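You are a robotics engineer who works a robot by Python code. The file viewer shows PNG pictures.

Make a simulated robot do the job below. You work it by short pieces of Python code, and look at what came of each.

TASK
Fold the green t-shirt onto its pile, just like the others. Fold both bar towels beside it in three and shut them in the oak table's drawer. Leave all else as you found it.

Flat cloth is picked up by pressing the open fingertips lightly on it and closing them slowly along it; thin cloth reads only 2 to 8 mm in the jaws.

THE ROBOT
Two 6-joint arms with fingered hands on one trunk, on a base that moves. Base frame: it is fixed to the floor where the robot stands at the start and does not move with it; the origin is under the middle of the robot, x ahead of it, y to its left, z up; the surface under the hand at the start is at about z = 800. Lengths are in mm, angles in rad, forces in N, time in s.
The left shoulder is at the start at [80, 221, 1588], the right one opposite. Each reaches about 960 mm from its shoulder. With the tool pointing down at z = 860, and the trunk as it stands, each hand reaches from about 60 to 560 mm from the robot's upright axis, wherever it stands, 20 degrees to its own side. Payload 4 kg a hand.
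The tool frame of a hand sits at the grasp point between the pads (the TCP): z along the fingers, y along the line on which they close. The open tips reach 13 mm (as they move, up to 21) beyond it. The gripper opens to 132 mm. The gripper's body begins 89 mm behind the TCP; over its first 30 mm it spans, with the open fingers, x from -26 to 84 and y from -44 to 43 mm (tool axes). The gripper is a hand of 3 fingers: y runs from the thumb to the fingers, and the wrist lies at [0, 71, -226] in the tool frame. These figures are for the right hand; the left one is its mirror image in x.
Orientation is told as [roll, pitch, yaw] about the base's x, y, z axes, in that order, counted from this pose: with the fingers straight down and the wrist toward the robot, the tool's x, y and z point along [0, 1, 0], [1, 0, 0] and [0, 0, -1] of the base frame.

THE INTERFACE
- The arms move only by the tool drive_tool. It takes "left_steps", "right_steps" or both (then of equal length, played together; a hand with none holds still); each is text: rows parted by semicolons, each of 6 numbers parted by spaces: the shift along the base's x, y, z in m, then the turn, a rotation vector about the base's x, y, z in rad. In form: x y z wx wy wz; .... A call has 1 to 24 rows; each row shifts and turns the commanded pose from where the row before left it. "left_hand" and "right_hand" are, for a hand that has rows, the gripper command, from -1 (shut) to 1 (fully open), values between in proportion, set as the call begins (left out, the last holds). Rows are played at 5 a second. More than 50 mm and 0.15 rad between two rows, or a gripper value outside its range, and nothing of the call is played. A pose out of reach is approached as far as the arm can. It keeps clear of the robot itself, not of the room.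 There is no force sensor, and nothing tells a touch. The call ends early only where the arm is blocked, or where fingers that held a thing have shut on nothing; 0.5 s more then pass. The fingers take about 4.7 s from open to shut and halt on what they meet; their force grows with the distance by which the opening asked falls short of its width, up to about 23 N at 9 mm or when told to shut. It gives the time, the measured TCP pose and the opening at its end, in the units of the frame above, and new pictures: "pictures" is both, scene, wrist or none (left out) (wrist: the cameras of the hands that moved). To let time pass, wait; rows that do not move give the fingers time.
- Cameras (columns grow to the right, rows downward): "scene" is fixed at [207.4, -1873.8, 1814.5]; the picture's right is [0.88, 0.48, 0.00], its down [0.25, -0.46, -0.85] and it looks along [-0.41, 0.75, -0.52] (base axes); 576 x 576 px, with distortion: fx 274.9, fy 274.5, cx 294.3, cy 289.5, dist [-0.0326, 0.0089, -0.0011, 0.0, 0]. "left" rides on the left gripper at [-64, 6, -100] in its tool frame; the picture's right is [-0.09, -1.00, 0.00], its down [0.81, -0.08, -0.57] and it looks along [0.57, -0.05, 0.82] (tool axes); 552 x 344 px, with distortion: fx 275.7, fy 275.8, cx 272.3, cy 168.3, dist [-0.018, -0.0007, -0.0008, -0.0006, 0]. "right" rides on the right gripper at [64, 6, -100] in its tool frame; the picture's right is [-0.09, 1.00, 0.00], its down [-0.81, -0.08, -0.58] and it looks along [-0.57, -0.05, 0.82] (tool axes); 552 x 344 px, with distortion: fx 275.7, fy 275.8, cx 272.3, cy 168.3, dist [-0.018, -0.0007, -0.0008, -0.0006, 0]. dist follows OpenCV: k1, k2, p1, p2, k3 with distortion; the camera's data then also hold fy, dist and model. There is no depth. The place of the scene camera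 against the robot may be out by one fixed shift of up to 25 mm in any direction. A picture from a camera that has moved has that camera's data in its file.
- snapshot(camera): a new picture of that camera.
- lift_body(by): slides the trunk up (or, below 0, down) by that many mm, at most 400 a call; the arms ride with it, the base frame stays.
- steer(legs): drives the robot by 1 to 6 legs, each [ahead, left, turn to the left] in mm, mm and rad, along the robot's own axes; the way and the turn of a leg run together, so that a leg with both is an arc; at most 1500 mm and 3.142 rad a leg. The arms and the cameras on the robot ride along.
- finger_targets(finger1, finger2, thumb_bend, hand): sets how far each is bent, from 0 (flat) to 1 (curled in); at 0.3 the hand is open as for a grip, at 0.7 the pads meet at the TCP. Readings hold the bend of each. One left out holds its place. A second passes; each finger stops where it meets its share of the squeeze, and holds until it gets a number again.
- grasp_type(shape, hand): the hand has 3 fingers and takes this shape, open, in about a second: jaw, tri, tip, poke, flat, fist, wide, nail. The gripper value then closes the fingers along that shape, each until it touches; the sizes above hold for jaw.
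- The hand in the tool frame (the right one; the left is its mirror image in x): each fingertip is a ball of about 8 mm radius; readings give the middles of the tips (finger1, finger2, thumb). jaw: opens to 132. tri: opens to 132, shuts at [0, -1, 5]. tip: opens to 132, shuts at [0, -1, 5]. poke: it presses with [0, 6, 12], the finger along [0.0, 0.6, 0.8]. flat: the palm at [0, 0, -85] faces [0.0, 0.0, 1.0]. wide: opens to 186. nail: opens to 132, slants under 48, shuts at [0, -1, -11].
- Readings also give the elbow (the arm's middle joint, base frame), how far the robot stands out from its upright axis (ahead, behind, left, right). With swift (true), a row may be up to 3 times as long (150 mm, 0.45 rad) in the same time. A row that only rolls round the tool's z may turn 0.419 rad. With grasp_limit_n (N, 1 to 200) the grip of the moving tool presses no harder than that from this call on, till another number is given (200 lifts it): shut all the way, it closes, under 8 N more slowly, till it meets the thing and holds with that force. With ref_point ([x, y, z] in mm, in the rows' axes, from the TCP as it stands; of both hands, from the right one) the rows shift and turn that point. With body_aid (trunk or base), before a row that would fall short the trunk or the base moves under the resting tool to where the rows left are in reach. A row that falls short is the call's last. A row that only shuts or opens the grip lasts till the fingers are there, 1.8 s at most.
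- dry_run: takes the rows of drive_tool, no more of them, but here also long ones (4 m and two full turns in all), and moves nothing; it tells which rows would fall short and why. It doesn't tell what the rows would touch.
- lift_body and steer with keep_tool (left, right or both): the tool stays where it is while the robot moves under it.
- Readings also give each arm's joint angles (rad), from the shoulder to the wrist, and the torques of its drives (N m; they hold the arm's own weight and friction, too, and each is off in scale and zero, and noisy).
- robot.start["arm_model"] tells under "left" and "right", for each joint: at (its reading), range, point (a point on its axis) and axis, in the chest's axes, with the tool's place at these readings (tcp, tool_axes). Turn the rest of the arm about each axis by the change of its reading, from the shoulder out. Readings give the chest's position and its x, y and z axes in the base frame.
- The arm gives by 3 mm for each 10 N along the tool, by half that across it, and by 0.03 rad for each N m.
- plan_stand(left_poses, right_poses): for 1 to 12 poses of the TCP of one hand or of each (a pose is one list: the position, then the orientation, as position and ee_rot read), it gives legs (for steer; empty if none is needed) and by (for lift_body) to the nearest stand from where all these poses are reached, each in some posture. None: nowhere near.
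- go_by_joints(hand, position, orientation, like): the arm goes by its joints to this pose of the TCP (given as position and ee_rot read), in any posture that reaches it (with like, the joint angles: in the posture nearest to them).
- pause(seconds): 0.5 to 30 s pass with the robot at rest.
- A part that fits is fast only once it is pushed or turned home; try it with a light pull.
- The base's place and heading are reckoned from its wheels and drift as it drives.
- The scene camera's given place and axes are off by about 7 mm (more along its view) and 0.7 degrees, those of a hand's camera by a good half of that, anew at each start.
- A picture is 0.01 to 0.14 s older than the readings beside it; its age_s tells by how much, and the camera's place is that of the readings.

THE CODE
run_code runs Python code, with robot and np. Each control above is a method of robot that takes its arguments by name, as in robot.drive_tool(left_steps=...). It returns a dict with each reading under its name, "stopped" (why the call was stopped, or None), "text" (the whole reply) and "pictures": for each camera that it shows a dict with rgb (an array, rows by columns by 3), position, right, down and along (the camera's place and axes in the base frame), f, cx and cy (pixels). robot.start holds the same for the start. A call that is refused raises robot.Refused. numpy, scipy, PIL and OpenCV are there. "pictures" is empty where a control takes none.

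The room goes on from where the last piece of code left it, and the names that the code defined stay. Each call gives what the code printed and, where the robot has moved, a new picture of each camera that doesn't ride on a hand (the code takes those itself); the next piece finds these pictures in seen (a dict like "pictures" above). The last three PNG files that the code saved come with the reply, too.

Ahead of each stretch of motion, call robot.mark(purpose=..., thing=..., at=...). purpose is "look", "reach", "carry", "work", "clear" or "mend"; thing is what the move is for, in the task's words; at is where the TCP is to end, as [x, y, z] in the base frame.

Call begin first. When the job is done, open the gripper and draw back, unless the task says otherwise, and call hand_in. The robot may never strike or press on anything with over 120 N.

Request:
begin()

```text
The code runs in /workdir/runs/start0.
t: 0.0
left_position: [565.1, -49.8, 1010.9]
left_ee_rot: [0.002, 0.002, 0.0]
left_gripper_width: 131.9
left_shape: jaw
left_bend: [0.3, 0.3, 0.3]
left_fingertips: [[-12.1, 74.2, 5.7], [11.8, 74.4, 4.9], [0.4, -75.1, 4.6]]
left_joint angles: [-0.454, 0.766, 0.0, 0.606, 0.314, -1.997, 0.49]
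left_joint torques: [0.53, 15.27, -0.39, 8.2, 0.23, -0.89, 0.0]
left_elbow: [338.0, 95.1, 1343.0]
right_position: [375.0, -425.2, 898.3]
right_ee_rot: [0.002, 0.002, 0.0]
right_gripper_width: 131.9
right_shape: jaw
right_bend: [0.3, 0.3, 0.3]
right_fingertips: [[12.3, 73.6, 4.4], [-12.3, 73.8, 5.7], [-0.3, -75.6, 4.4]]
right_joint angles: [0.51, 0.127, 0.0, 1.276, -0.354, -2.009, -0.56]
right_joint torques: [0.46, 11.14, -0.13, 6.19, -0.21, -0.43, 0.11]
right_elbow: [154.0, -262.0, 1220.0]
trunk travel left (down, up): [-840.0, 0.0]
robot x, y, heading: [-0.7, -1.8, -0.002]
stands out: [700.0, 290.0, 320.0, 480.0]
chest position: [4.2, -1.9, 1587.4]
chest axes: [[1.0, 0.0, -0.0027], [0.0, 1.0, 0.0012], [0.0027, -0.0012, 1.0]]
at 0 s; pictures: scene
```

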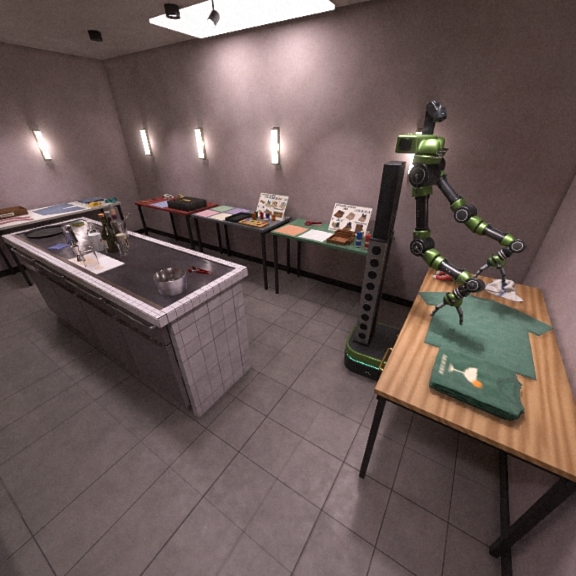

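```python
from PIL import Image
import json
print(robot.start.keys())
print({k:v for k,v in robot.start.items() if k not in ('pictures','text')})
P={}
for c in ['scene','left','right']:
    r=robot.snapshot(camera=c)
    p=r['pictures'][c]; P[c]=p
    print(c,{k:v for k,v in p.items() if k!='rgb'})
Image.fromarray(P['scene']['rgb']).crop((346,230,576,490)).resize((1150,1300),Image.LANCZOS).save('s.png')
Image.fromarray(P['left']['rgb']).resize((1104,688),Image.LANCZOS).save('l.png')
Image.fromarray(P['right']['rgb']).resize((1104,688),Image.LANCZOS).save('r.png')
```

```text
dict_keys(['stopped', 'text', 't', 'left_position', 'left_ee_rot', 'left_gripper_width', 'left_shape', 'left_bend', 'left_fingertips', 'left_joint angles', 'left_joint torques', 'left_elbow', 'right_position', 'right_ee_rot', 'right_gripper_width', 'right_shape', 'right_bend', 'right_fingertips', 'right_joint angles', 'right_joint torques', 'right_elbow', 'trunk travel left (down, up)', 'robot x, y, heading', 'stands out', 'chest position', 'chest axes', 'pictures', 'arm_model'])
{'stopped': None, 't': 0.0, 'left_position': [565.1, -49.8, 1010.9], 'left_ee_rot': [0.002, 0.002, 0.0], 'left_gripper_width': 131.9, 'left_shape': 'jaw', 'left_bend': [0.3, 0.3, 0.3], 'left_fingertips': [[-12.1, 74.2, 5.7], [11.8, 74.4, 4.9], [0.4, -75.1, 4.6]], 'left_joint angles': [-0.454, 0.766, 0.0, 0.606, 0.314, -1.997, 0.49], 'left_joint torques': [0.53, 15.27, -0.39, 8.2, 0.23, -0.89, 0.0], 'left_elbow': [338.0, 95.1, 1343.0], 'right_position': [375.0, -425.2, 898.3], 'right_ee_rot': [0.002, 0.002, 0.0], 'right_gripper_width': 131.9, 'right_shape': 'jaw', 'right_bend': [0.3, 0.3, 0.3], 'right_fingertips': [[12.3, 73.6, 4.4], [-12.3, 73.8, 5.7], [-0.3, -75.6, 4.4]], 'right_joint angles': [0.51, 0.127, 0.0, 1.276, -0.354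, -2.009, -0.56], 'right_joint torques': [0.46, 11.14, -0.13, 6.19, -0.21, -0.43, 0.11], 'right_elbow': [154.0, -262.0, 1220.0], 'trunk travel left (down, up)': [-840.0, 0.0], 'robot x, y, heading': [-0.7, -1.8, -0.002], 'stands out': [700.0, 290.0, 320.0, 480.0], 'chest position': [4.2, -1.9, 1587.4], 'chest axes': [[1.0, 0.0, -0.0027], [0.0, 1.0, 0.0012], [0.0027, -0.0012, 1.0]], 'arm_model': {'left': {'at': [-0.45361, 0.76568, 0.0, 0.60511, 0.31346, -1.99648, 0.49044], 'range': [[-1.8675, 1.8675], [-1.15192, 2.16421], [0.0, 0.0], [0.03491, 2.56563], [-2.86234, 2.86234], [-2.00713, 2.00713], [-3.00197, 3.00197]], 'point': [[75.5, 222.9, 103.7], [75.8, 222.8, 0.1], [146.1, 188.5, -80.8], [334.6, 96.6, -243.1], [424.4, 52.8, -301.8], [629.4, -47.1, -347.3], [584.7, -47.1, -401.1]], 'axis': [[-0.0027, 0.0012, 1.0], [-0.4381, -0.8989, -0.0001], [0.0, 0.0, 0.0], [-0.4381, -0.8989, -0.0001], [-0.8815, 0.4297, 0.1958], [-0.3626, -0.8816, 0.3023], [0.6396, 0.0006, 0.7687]], 'slides': [False, False, False, False, False, False, False], 'tcp': [559.7, -47.3, -573.2], 'tool_axes': [[0.0005, 1.0, -0.0012], [1.0, -0.0005, 0.0042], [0.0042, -0.0012, -1.0]]}, 'right': {'at': [0.51051, 0.12741, 0.0, 1.27514, -0.3536, -2.008, -0.56095], 'range': [[-1.8675, 1.8675], [-1.15192, 2.16421], [0.0, 0.0], [0.03491, 2.56563], [-2.86234, 2.86234], [-2.00713, 2.00713], [-3.00197, 3.00197]], 'point': [[75.5, -218.8, 104.2], [75.8, -218.9, 0.6], [88.5, -226.0, -110.9], [151.2, -261.0, -366.3], [239.9, -310.7, -421.7], [440.0, -422.8, -460.0], [395.3, -422.8, -513.8]], 'axis': [[0.0027, -0.0012, -1.0], [-0.4886, -0.8725, -0.0002], [0.0, 0.0, 0.0], [-0.4886, -0.8725, -0.0002], [0.8606, -0.4819, -0.1647], [-0.4087, -0.8465, 0.3413], [-0.6397, -0.0011, -0.7687]], 'slides': [False, False, False, False, False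, False, False], 'tcp': [370.3, -423.1, -685.9], 'tool_axes': [[-0.0002, 1.0, -0.0012], [1.0, 0.0002, 0.0041], [0.0041, -0.0012, -1.0]]}}}
scene {'position': array([  207.4, -1873.8,  1814.5]), 'right': array([0.8756, 0.483 , 0.    ]), 'down': array([ 0.2529, -0.4584, -0.852 ]), 'along': array([-0.4115,  0.746 , -0.5235]), 'f': 274.9, 'cx': 294.3, 'cy': 289.5, 'fy': 274.5, 'dist': array([-0.0326,  0.0089, -0.0011,  0.    ,  0.    ]), 'model': 'radial', 'age_s': 0.124}
left {'position': array([ 572.2, -113.7, 1109.8]), 'right': array([-9.957e-01, -9.260e-02,  7.000e-04]), 'down': array([-0.0753,  0.8135,  0.5766]), 'along': array([-0.0539,  0.5741, -0.817 ]), 'f': 275.7, 'cx': 272.3, 'cy': 168.3, 'fy': 275.8, 'dist': array([-0.018 , -0.0007, -0.0008, -0.0006,  0.    ]), 'model': 'radial', 'age_s': 0.098}
right {'position': array([ 380.7, -360.9,  997.7]), 'right': array([ 0.9957, -0.0922, -0.0013]), 'down': array([-0.0748, -0.8155,  0.5739]), 'along': array([-0.0539, -0.5713, -0.8189]), 'f': 275.7, 'cx': 272.3, 'cy': 168.3, 'fy': 275.8, 'dist': array([-0.018 , -0.0007, -0.0008, -0.0006,  0.    ]), 'model': 'radial', 'age_s': 0.112}
at 0 s; pictures: s.png, l.png, r.png
```

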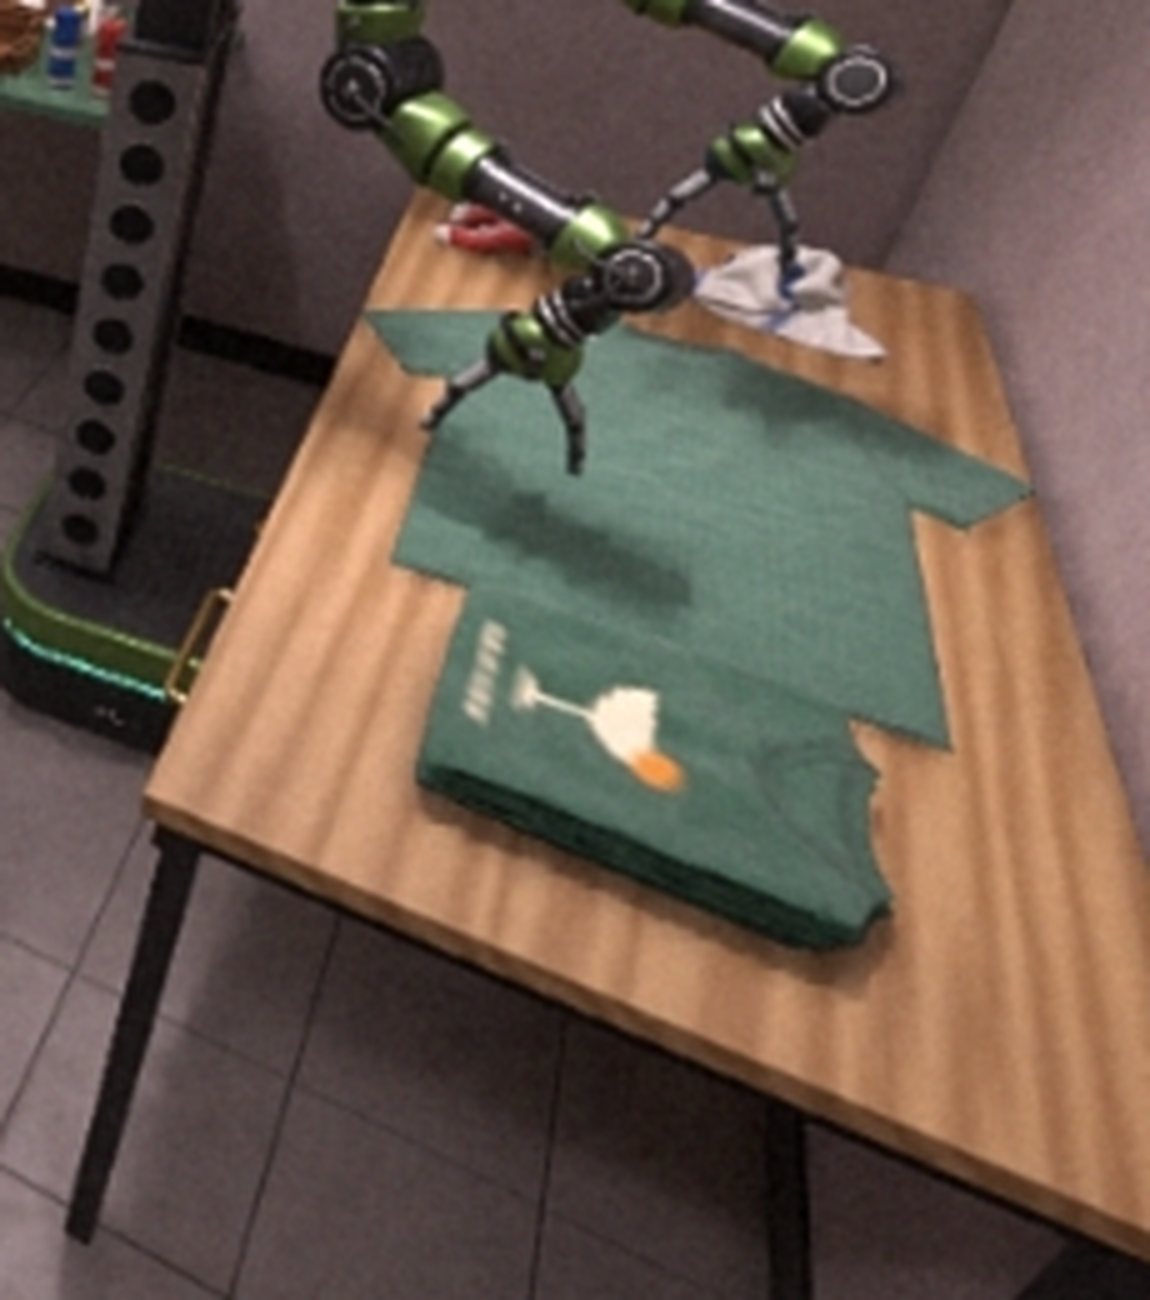

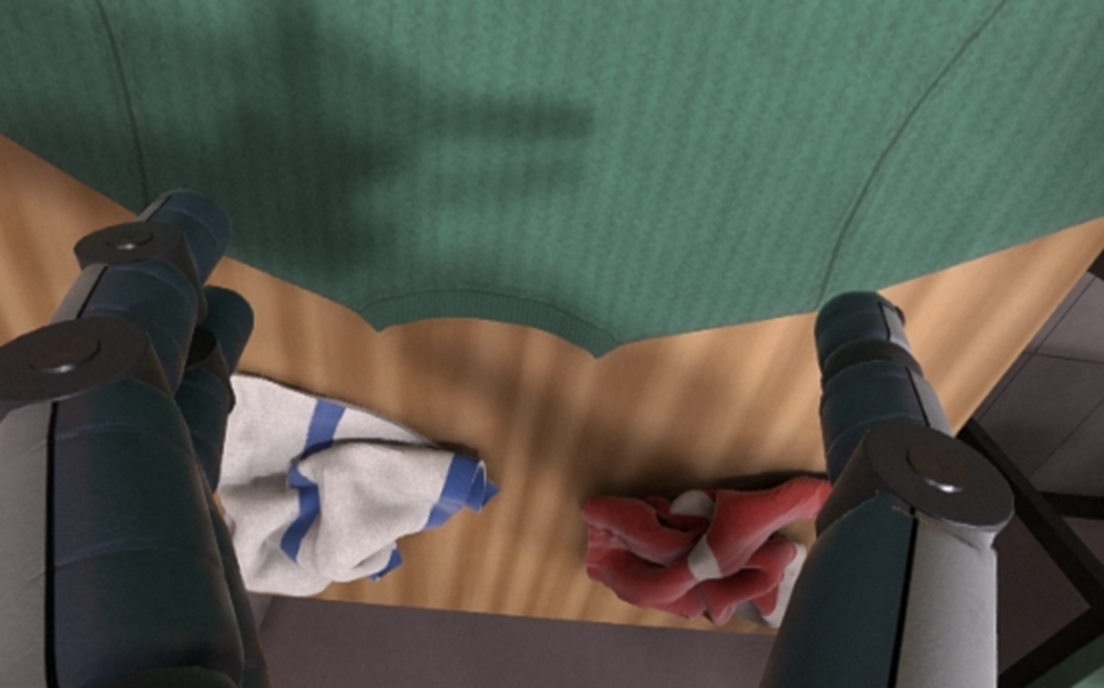

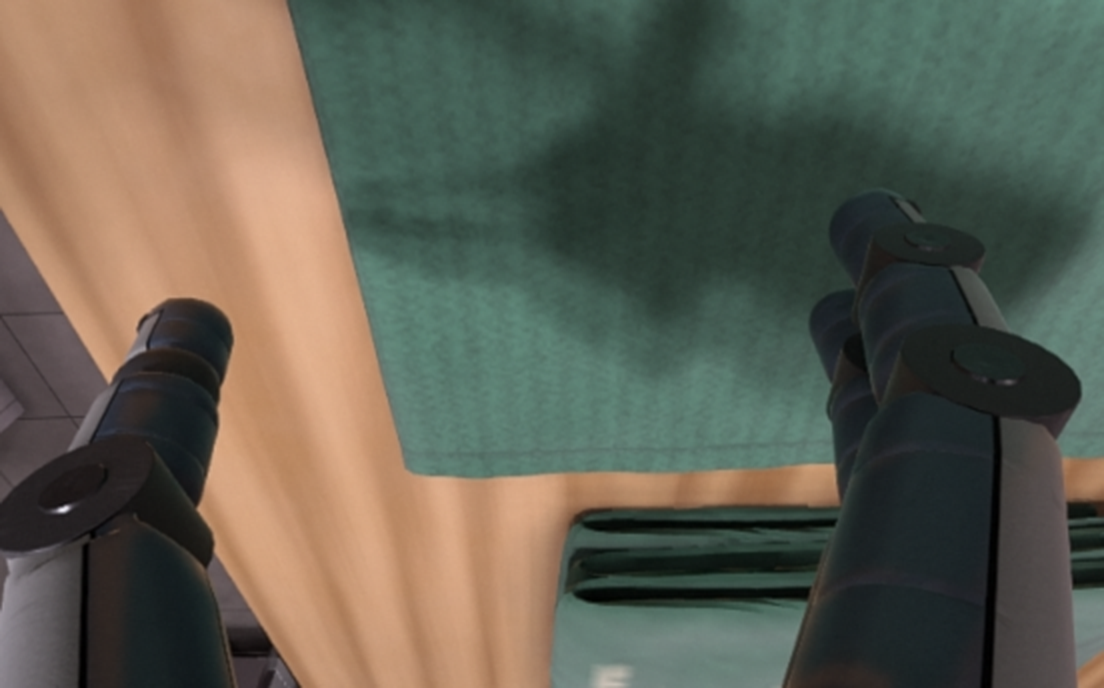

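```python
import cv2
from PIL import ImageDraw
def proj(p,X):
    X=np.asarray(X,float); d=X-p['position']
    x=d@p['right']; y=d@p['down']; z=d@p['along']
    a=x/z;b=y/z; k1,k2,p1,p2,k3=p['dist']; r2=a*a+b*b
    s=1+k1*r2+k2*r2*r2+k3*r2**3
    aa=a*s+2*p1*a*b+p2*(r2+2*a*a); bb=b*s+p1*(r2+2*b*b)+2*p2*a*b
    u=p['f']*aa+p['cx']; v=p['fy']*bb+p['cy']
    bad=(z<=1)|(r2>4)
    return np.stack([np.where(bad,-1e4,u),np.where(bad,-1e4,v)],-1)
def ray(p,u,v):
    K=np.array([[p['f'],0,p['cx']],[0,p['fy'],p['cy']],[0,0,1.]])
    a,b=cv2.undistortPointsIter(np.array([[[u,v]]],float),K,np.array(p['dist'],float),None,None,(3,50,1e-9))[0,0]
    d=a*p['right']+b*p['down']+p['along']; return d/np.linalg.norm(d)
def bp(p,u,v,z=800):
    d=ray(p,u,v); t=(z-p['position'][2])/d[2]; return p['position']+t*d
def tri(obs):
    A=np.zeros((3,3));b=np.zeros(3)
    for p,u,v in obs:
        d=ray(p,u,v);M=np.eye(3)-np.outer(d,d);A+=M;b+=M@p['position']
    X=np.linalg.solve(A,b)
    return X,[np.round(proj(p,X)-[u,v],1) for p,u,v in obs]
def ortho(p,x0=100,x1=1100,y0=-1100,y1=700,z=800,s=0.8,grid=100,name=None):
    # picture: up = +x, left = +y
    W=int((y1-y0)*s);H=int((x1-x0)*s)
    ys=y1-(np.arange(W)+.5)/s; xs=x1-(np.arange(H)+.5)/s
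    Y,X=np.meshgrid(ys,xs); uv=proj(p,np.stack([X,Y,np.full_like(X,z)],-1)).astype(np.float32)
    im=cv2.remap(p['rgb'],uv[...,0],uv[...,1],cv2.INTER_CUBIC)
    I=Image.fromarray(im); D=ImageDraw.Draw(I,'RGBA')
    if grid:
        for x in range(int(np.ceil(x0/grid))*grid,int(x1)+1,grid):
            D.line([(0,(x1-x)*s),(W,(x1-x)*s)],fill=(255,255,0,70)); D.text((2,(x1-x)*s),str(x),fill=(255,255,0,255))
        for y in range(int(np.ceil(y0/grid))*grid,int(y1)+1,grid):
            D.line([((y1-y)*s,0),((y1-y)*s,H)],fill=(255,255,0,70)); D.text(((y1-y)*s+2,2),str(y),fill=(255,255,0,255))
    if name: I.save(name)
    return I
def avg(c,n=6):
    ps=[robot.snapshot(camera=c)['pictures'][c] for _ in range(n)]
    p=dict(ps[-1]); p['rgb']=np.mean([q['rgb'] for q in ps],0).round().astype(np.uint8); return p
P0={c:avg(c) for c in ['scene','left','right']}
ortho(P0['scene'],name='s.png');ortho(P0['left'],name='l.png');ortho(P0['right'],name='r.png')
```

```text
at 0 s; pictures: s.png, l.png, r.png
```

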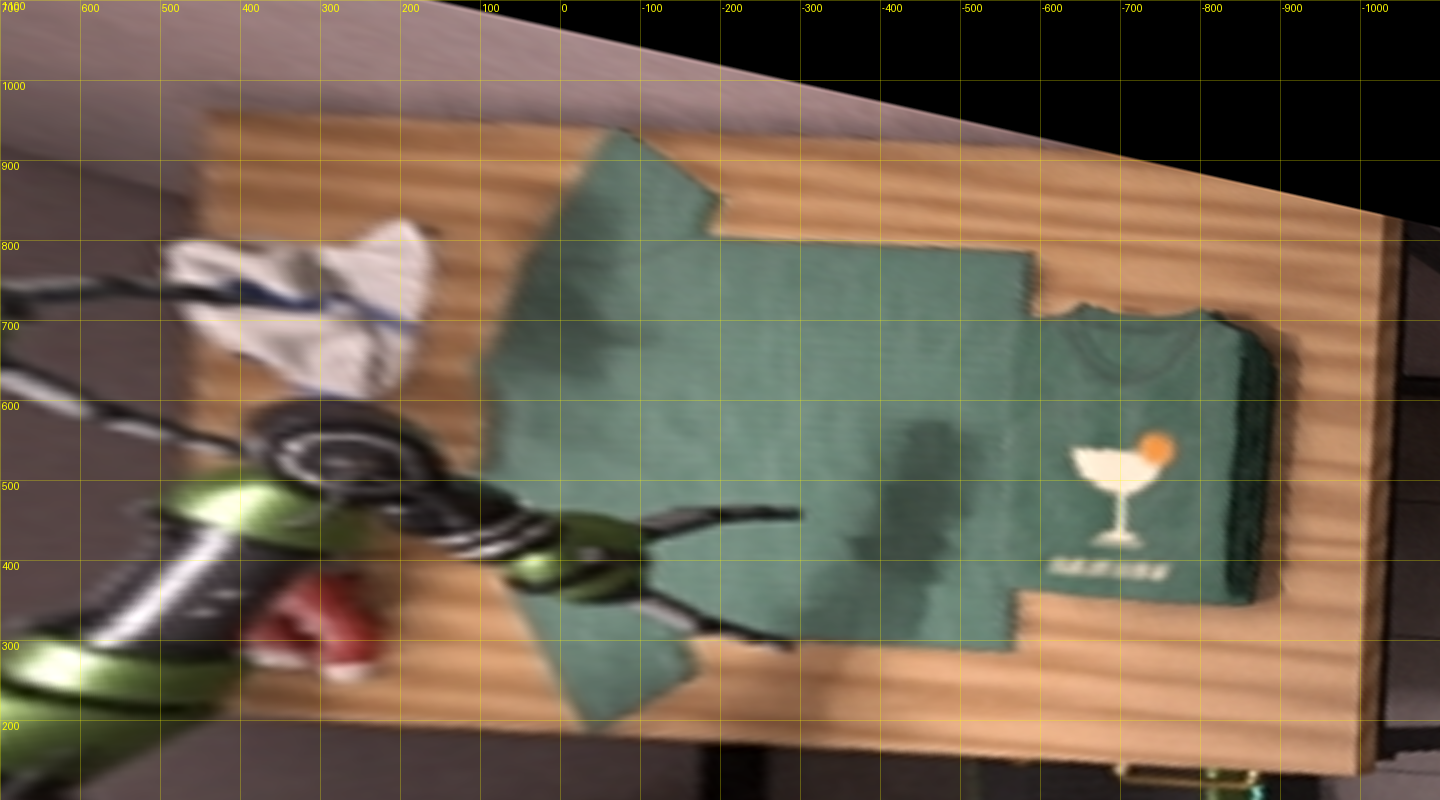

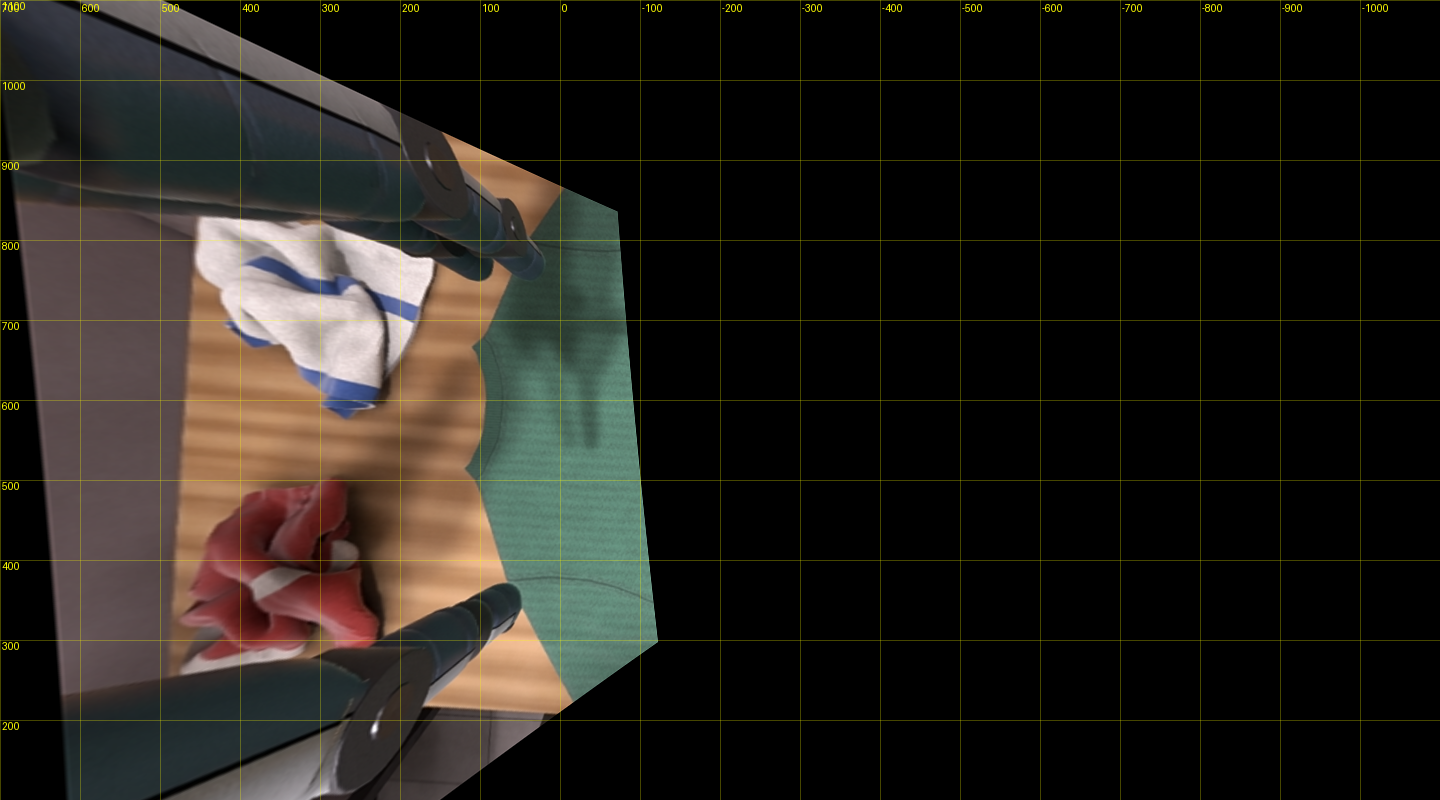

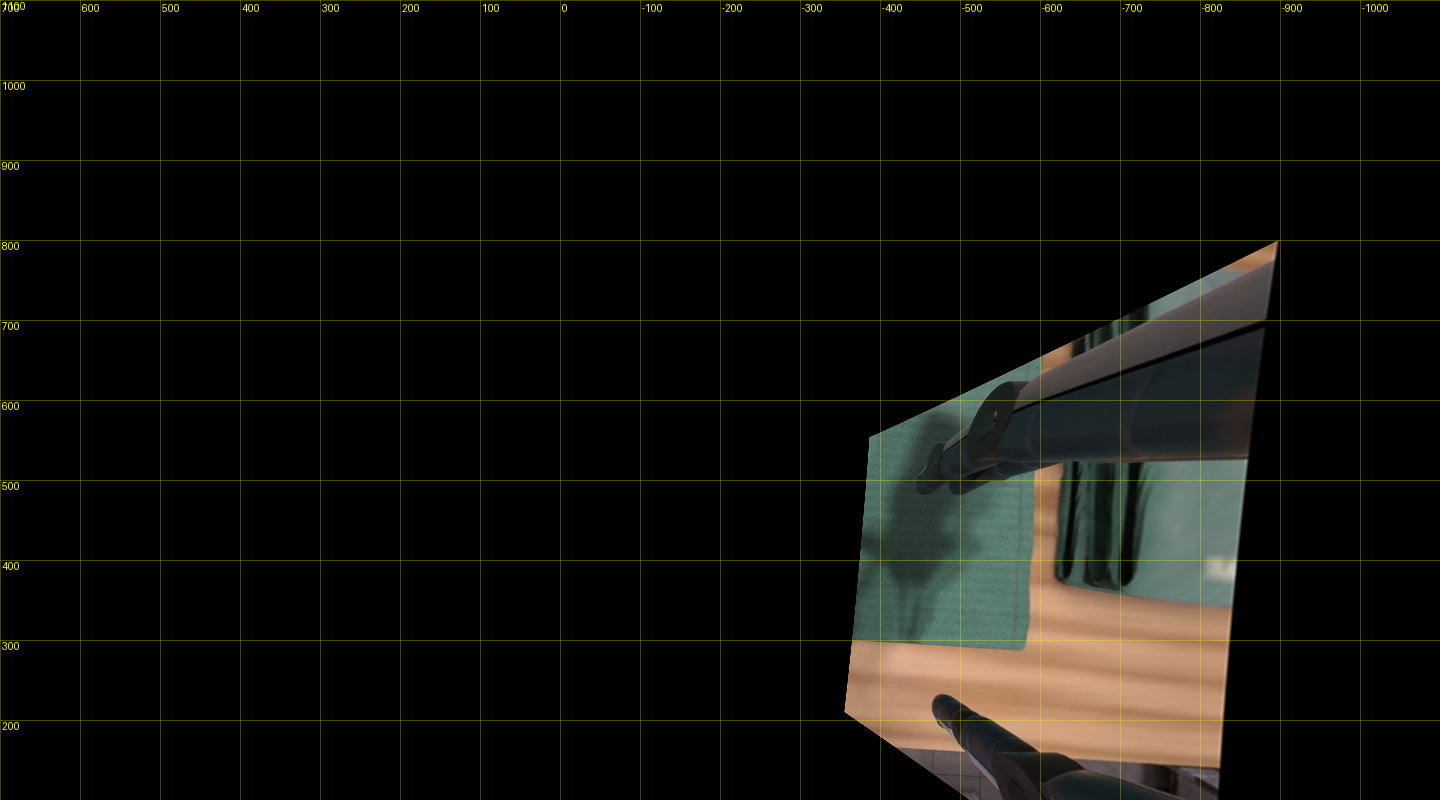

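```python
import time
def crop(p,box,k,name):
    Image.fromarray(p['rgb']).crop(box).resize((int((box[2]-box[0])*k),int((box[3]-box[1])*k)),Image.BICUBIC).save(name)
S=avg('scene',16); P0['scene']=S
crop(S,(330,290,450,430),9,'a.png')
crop(S,(420,340,540,430),11,'b.png')
crop(P0['right'],(260,220,552,344),4.5,'c.png')
```

```text
at 0 s; pictures: a.png, b.png, c.png
```

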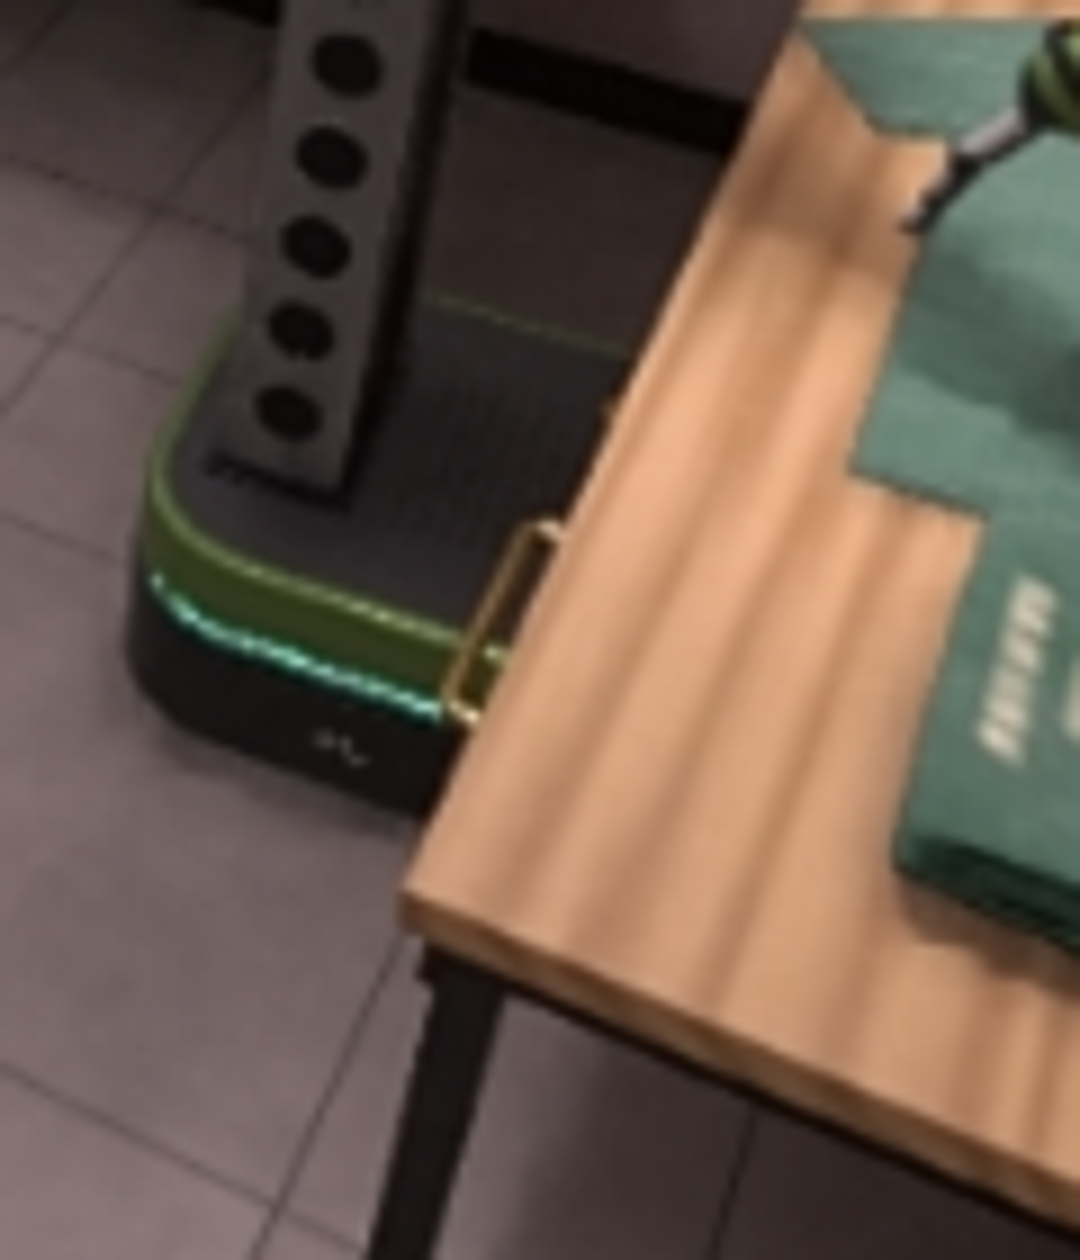

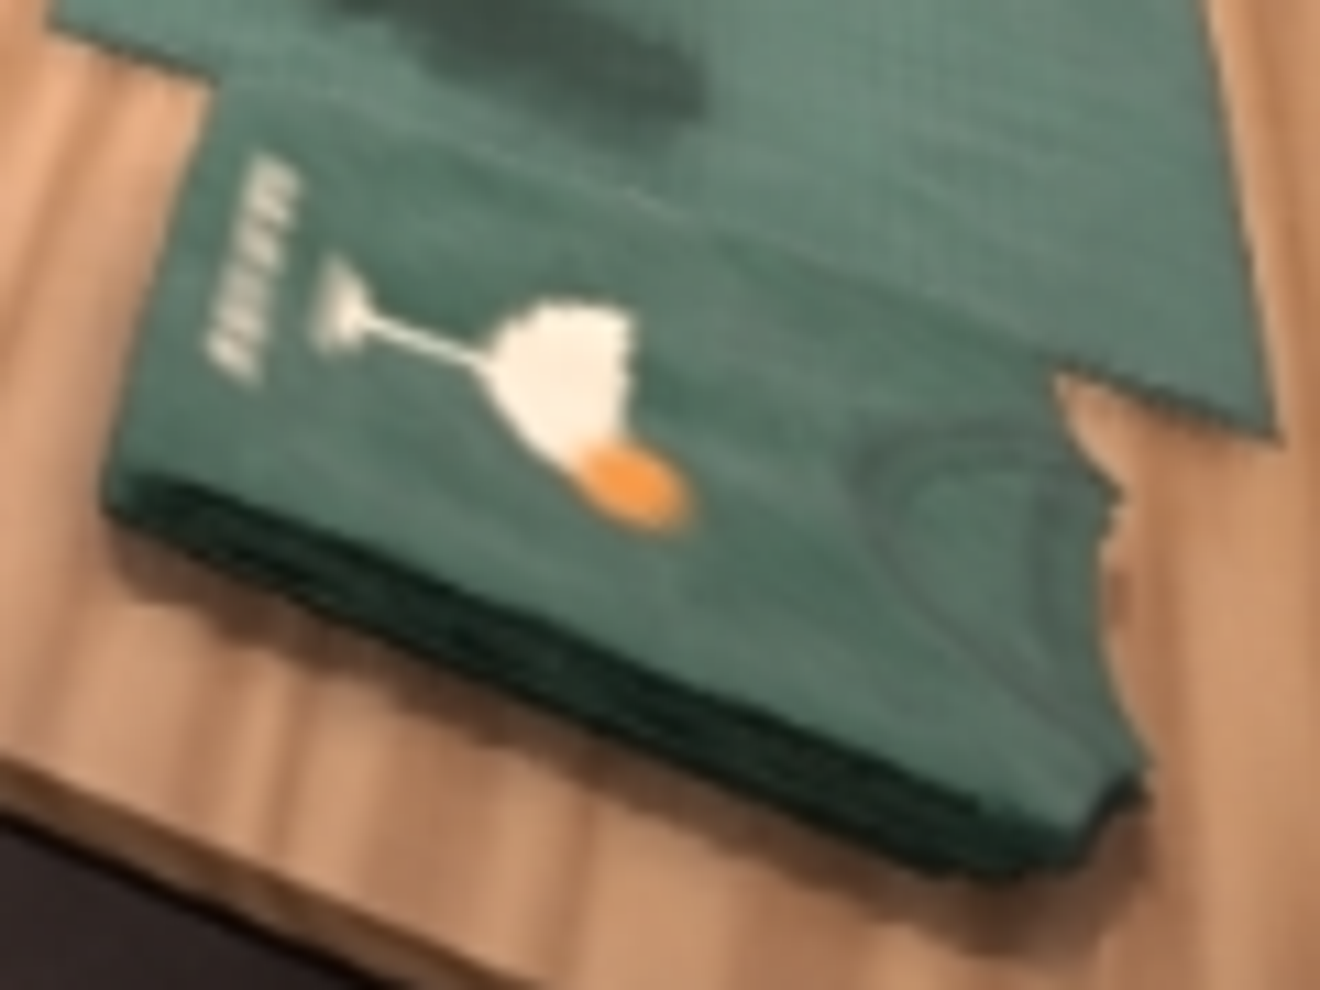

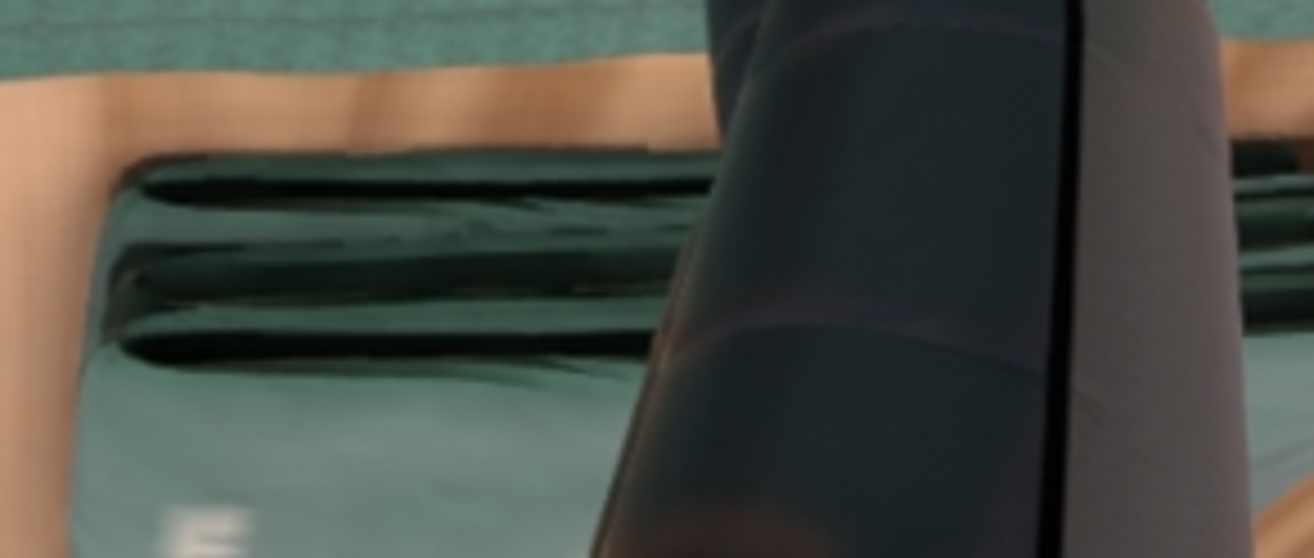

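```python
from scipy.spatial.transform import Rotation as Rot, Slerp
from scipy.optimize import least_squares
np.set_printoptions(precision=2,suppress=True,linewidth=160)
AM=robot.start['arm_model']
R0=np.array([[0,1,0],[1,0,0],[0,0,-1.]]).T   # columns: tool axes at rpy 0
def rpy2R(r): return Rot.from_euler('xyz',r).as_matrix()@R0
def R2rpy(R): return Rot.from_matrix(R@R0.T).as_euler('xyz')
JI=[0,1,3,4,5,6]
def rod(a,t):
    K=np.array([[0,-a[2],a[1]],[a[2],0,-a[0]],[-a[1],a[0],0]]);return np.eye(3)+np.sin(t)*K+(1-np.cos(t))*K@K
MM={h:dict(at=np.array(AM[h]['at']),pt=np.array(AM[h]['point']),ax=np.array([np.array(a)/max(np.linalg.norm(a),1e-9) for a in AM[h]['axis']]),rg=np.array(AM[h]['range']),tcp=np.array(AM[h]['tcp']),R=Rot.from_matrix(np.array(AM[h]['tool_axes']).T).as_matrix()) for h in AM}
def fk(h,q,full=False):
    m=MM[h];R=np.eye(3);t=np.zeros(3);pts=[];axs=[]
    for j in JI:
        pts.append(R@m['pt'][j]+t);axs.append(R@m['ax'][j])
        Rj=rod(m['ax'][j],q[j]-m['at'][j]);t=R@(m['pt'][j]-Rj@m['pt'][j])+t;R=R@Rj
    p=R@m['tcp']+t;Rt=R@m['R']
    return (p,Rt,np.array(pts),np.array(axs)) if full else (p,Rt)
def ik(h,p,R,q0,it=60):
    q=np.array(q0,float);m=MM[h]
    for _ in range(it):
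        pp,RR,pts,axs=fk(h,q,True)
        e=np.r_[(p-pp)/300,Rot.from_matrix(R@RR.T).as_rotvec()]
        if np.linalg.norm(e)<2e-4:break
        J=np.vstack([np.cross(axs,pp-pts).T/300,axs.T])
        dq=J.T@np.linalg.solve(J@J.T+1e-3*np.eye(6),e); dq*=min(1,.4/np.abs(dq).max())
        q[JI]+=dq; q=np.clip(q,m['rg'][:,0],m['rg'][:,1])
    pp,RR=fk(h,q)
    return q,np.linalg.norm(p-pp),np.linalg.norm(Rot.from_matrix(R@RR.T).as_rotvec())
ST=dict(robot.start)
def chest(st=None):
    st=st or ST
    return np.array(st['chest position']),np.array(st['chest axes']).T
def ikw(h,p,R,q0=None,ch=None):
    c,A=ch if ch is not None else chest()
    q0=ST[h+'_joint angles'] if q0 is None else q0
    return ik(h,A.T@(np.array(p,float)-c),A.T@R,q0)
for h in ['left','right']:
    c,A=chest();p,R=fk(h,np.array(ST[h+'_joint angles']));print(A@p+c,R2rpy(A@R))
    print(np.linalg.norm(MM[h]['pt'][3]-MM[h]['pt'][1]),np.linalg.norm(MM[h]['pt'][5]-MM[h]['pt'][3]))
def CH(x,y,z,hd=0): return np.array([x+4.,y,z]),Rot.from_euler('z',hd).as_matrix()
def okrange(h,p,ch,tilt=(0,0)):
    out=''
    for sgn in (-1,1):
        q=np.array(ST[h+'_joint angles']);s=[]
        for yaw in np.arange(0,181,15)*sgn:
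            q,e,a=ikw(h,p,Rot.from_rotvec([tilt[0],tilt[1],0]).as_matrix()@rpy2R([0,0,np.radians(yaw)]),q,ch)
            s.append('#' if e<2 and a<.01 else '.')
        out+=''.join(s[::-1])+'|' if sgn<0 else ''.join(s)
    return out
for bx in (0,150,250):
  for cz in (1450,1350,1250):
    print('base',bx,'chest',cz)
    ch=CH(bx,-250,cz)
    for h,p in [('left',(890,-110,815)),('left',(450,-90,815)),('left',(240,-90,815)),('right',(770,-570,815)),('right',(550,-560,815)),('right',(310,-560,815))]:
        print('  ',h,p,okrange(h,p,ch))
```

```text
[ 562.52  -49.01 1013.09] [-0. -0. -0.]
376.89537009626423 344.1138910302808
[ 372.51 -424.08  900.15] [-0. -0. -0.]
376.9259608994849 344.0412329939538
base 0 chest 1450
   left (890, -110, 815) .............|.............
   left (450, -90, 815) ########.....|....########.
   left (240, -90, 815) #######......|...########..
   right (770, -570, 815) .............|.............
   right (550, -560, 815) ##########...|..#########..
   right (310, -560, 815) #######......|...########..
base 0 chest 1350
   left (890, -110, 815) .............|.............
   left (450, -90, 815) ######.......|.....######..
   left (240, -90, 815) #####........|.....######..
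   right (770, -570, 815) .............|............#
   right (550, -560, 815) #######......|.....######..
   right (310, -560, 815) #####........|.....######..
base 0 chest 1250
   left (890, -110, 815) .............|.............
   left (450, -90, 815) #####........|.......####..
   left (240, -90, 815) .............|.............
   right (770, -570, 815) .............|......#.....#
   right (550, -560, 815) ######.......|......#####..
   right (310, -560, 815) ####.........|......####...
base 150 chest 1450
   left (890, -110, 815) #............|...........#.
   left (450, -90, 815) #######......|...########..
   left (240, -90, 815) ...........##|#######......
   right (770, -570, 815) .............|...#.........
   right (550, -560, 815) ########.....|...########..
   right (310, -560, 815) #####........|.########....
base 150 chest 1350
   left (890, -110, 815) .............|............#
   left (450, -90, 815) ######.......|.....######..
   left (240, -90, 815) .............|..#####......
   right (770, -570, 815) ########.....|....#######..
   right (550, -560, 815) ######.......|.....######..
   right (310, -560, 815) ###..........|...######....
base 150 chest 1250
   left (890, -110, 815) .............|............#
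   left (450, -90, 815) ..##.........|.......##....
   left (240, -90, 815) .............|.............
   right (770, -570, 815) ######.......|.....######..
   right (550, -560, 815) #####........|......#####..
   right (310, -560, 815) .............|.............
base 250 chest 1450
   left (890, -110, 815) .............|....#.......#
   left (450, -90, 815) #######......|...########..
   left (240, -90, 815) ..........##.|.............
   right (770, -570, 815) #########....|..#########..
   right (550, -560, 815) #######......|...########..
   right (310, -560, 815) .........####|######.......
base 250 chest 1350
   left (890, -110, 815) #########....|...#########.
   left (450, -90, 815) #####........|.....#####...
   left (240, -90, 815) ..........##.|.............
   right (770, -570, 815) #######......|.....######..
   right (550, -560, 815) #####........|.....######..
   right (310, -560, 815) ............#|######.......
base 250 chest 1250
   left (890, -110, 815) #######......|.....######..
   left (450, -90, 815) .............|.............
   left (240, -90, 815) .............|.............
   right (770, -570, 815) #####........|......#####..
   right (550, -560, 815) .###.........|......###....
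   right (310, -560, 815) .............|.............
at 0 s; pictures: none, as the robot has not moved
```

```python
S=P0['scene']
def cp(box,k,u,v): return box[0]+u/k-.5, box[1]+v/k-.5
A_=(330,290,450,430)
for nm,(u,v) in dict(colBR=(205,465),colFR=(345,500),colFRtop=(415,0),colFLtop=(470,0),baseBR=(130,660),baseR=(400,825)).items():
    print(nm,[bp(S,*cp(A_,9,u,v),z) for z in (0,200,700)])
for u,v in [(499,460),(502,570),(507,460),(512,570)]: print('skirt',bp(S,u,v,0),bp(S,u,v,90))
print('leg',bp(S,361,476,0),bp(S,494,555,0))
print('tab corner',bp(S,*cp(A_,9,402,893)))
for z in (770,750,730,710): print('handle',z,bp(S,*cp(A_,9,450,700),z),bp(S,*cp(A_,9,527,530),z))
ortho(P0['scene'],x0=150,x1=1000,y0=-950,y1=200,s=1.3,grid=50,name='a.png')
ortho(P0['scene'],x0=300,x1=750,y0=-950,y1=-550,s=2.4,z=855,grid=50,name='b.png')
crop(S,(380,80,576,330),6,'c.png')
```

```text
colBR [array([-265.87,  145.3 ,    0.  ]), array([-213.7 ,  -77.25,  200.  ]), array([ -83.29, -633.63,  700.  ])]
colFR [array([-117.91,  164.08,    0.  ]), array([-82.05, -60.54, 200.  ]), array([   7.59, -622.1 ,  700.  ])]
colFRtop [array([-318.53, 1207.83,    0.  ]), array([-260.56,  868.17,  200.  ]), array([-115.64,   19.  ,  700.  ])]
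colFLtop [array([-250.45, 1245.28,    0.  ]), array([-199.98,  901.48,  200.  ]), array([-73.82,  42.  , 700.  ])]
baseBR [array([-238.67, -159.51,    0.  ]), array([-189.51, -348.46,  200.  ]), array([ -66.59, -820.85,  700.  ])]
baseR [array([  48.44, -232.88,    0.  ]), array([  65.96, -413.75,  200.  ]), array([ 109.76, -865.92,  700.  ])]
skirt [ 919.09 -475.63    0.  ] [ 883.79 -544.98   90.  ]
skirt [  894.5  -1060.99     0.  ] [  860.42 -1101.3     90.  ]
skirt [ 964.28 -451.63    0.  ] [ 926.74 -522.17   90.  ]
skirt [  936.47 -1038.       0.  ] [  900.31 -1079.45    90.  ]
leg [ 173.76 -979.74    0.  ] [  864.45 -1016.95     0.  ]
tab corner [ 130.74 -997.58  800.  ]
handle 770 [ 117.08 -830.3   770.  ] [ 123.85 -673.96  770.  ]
handle 750 [ 115.35 -810.32  750.  ] [ 122.25 -650.99  750.  ]
handle 730 [ 113.62 -790.33  730.  ] [ 120.65 -628.01  730.  ]
handle 710 [ 111.89 -770.35  710.  ] [ 119.05 -605.04  710.  ]
at 0 s; pictures: a.png, b.png, c.png
```

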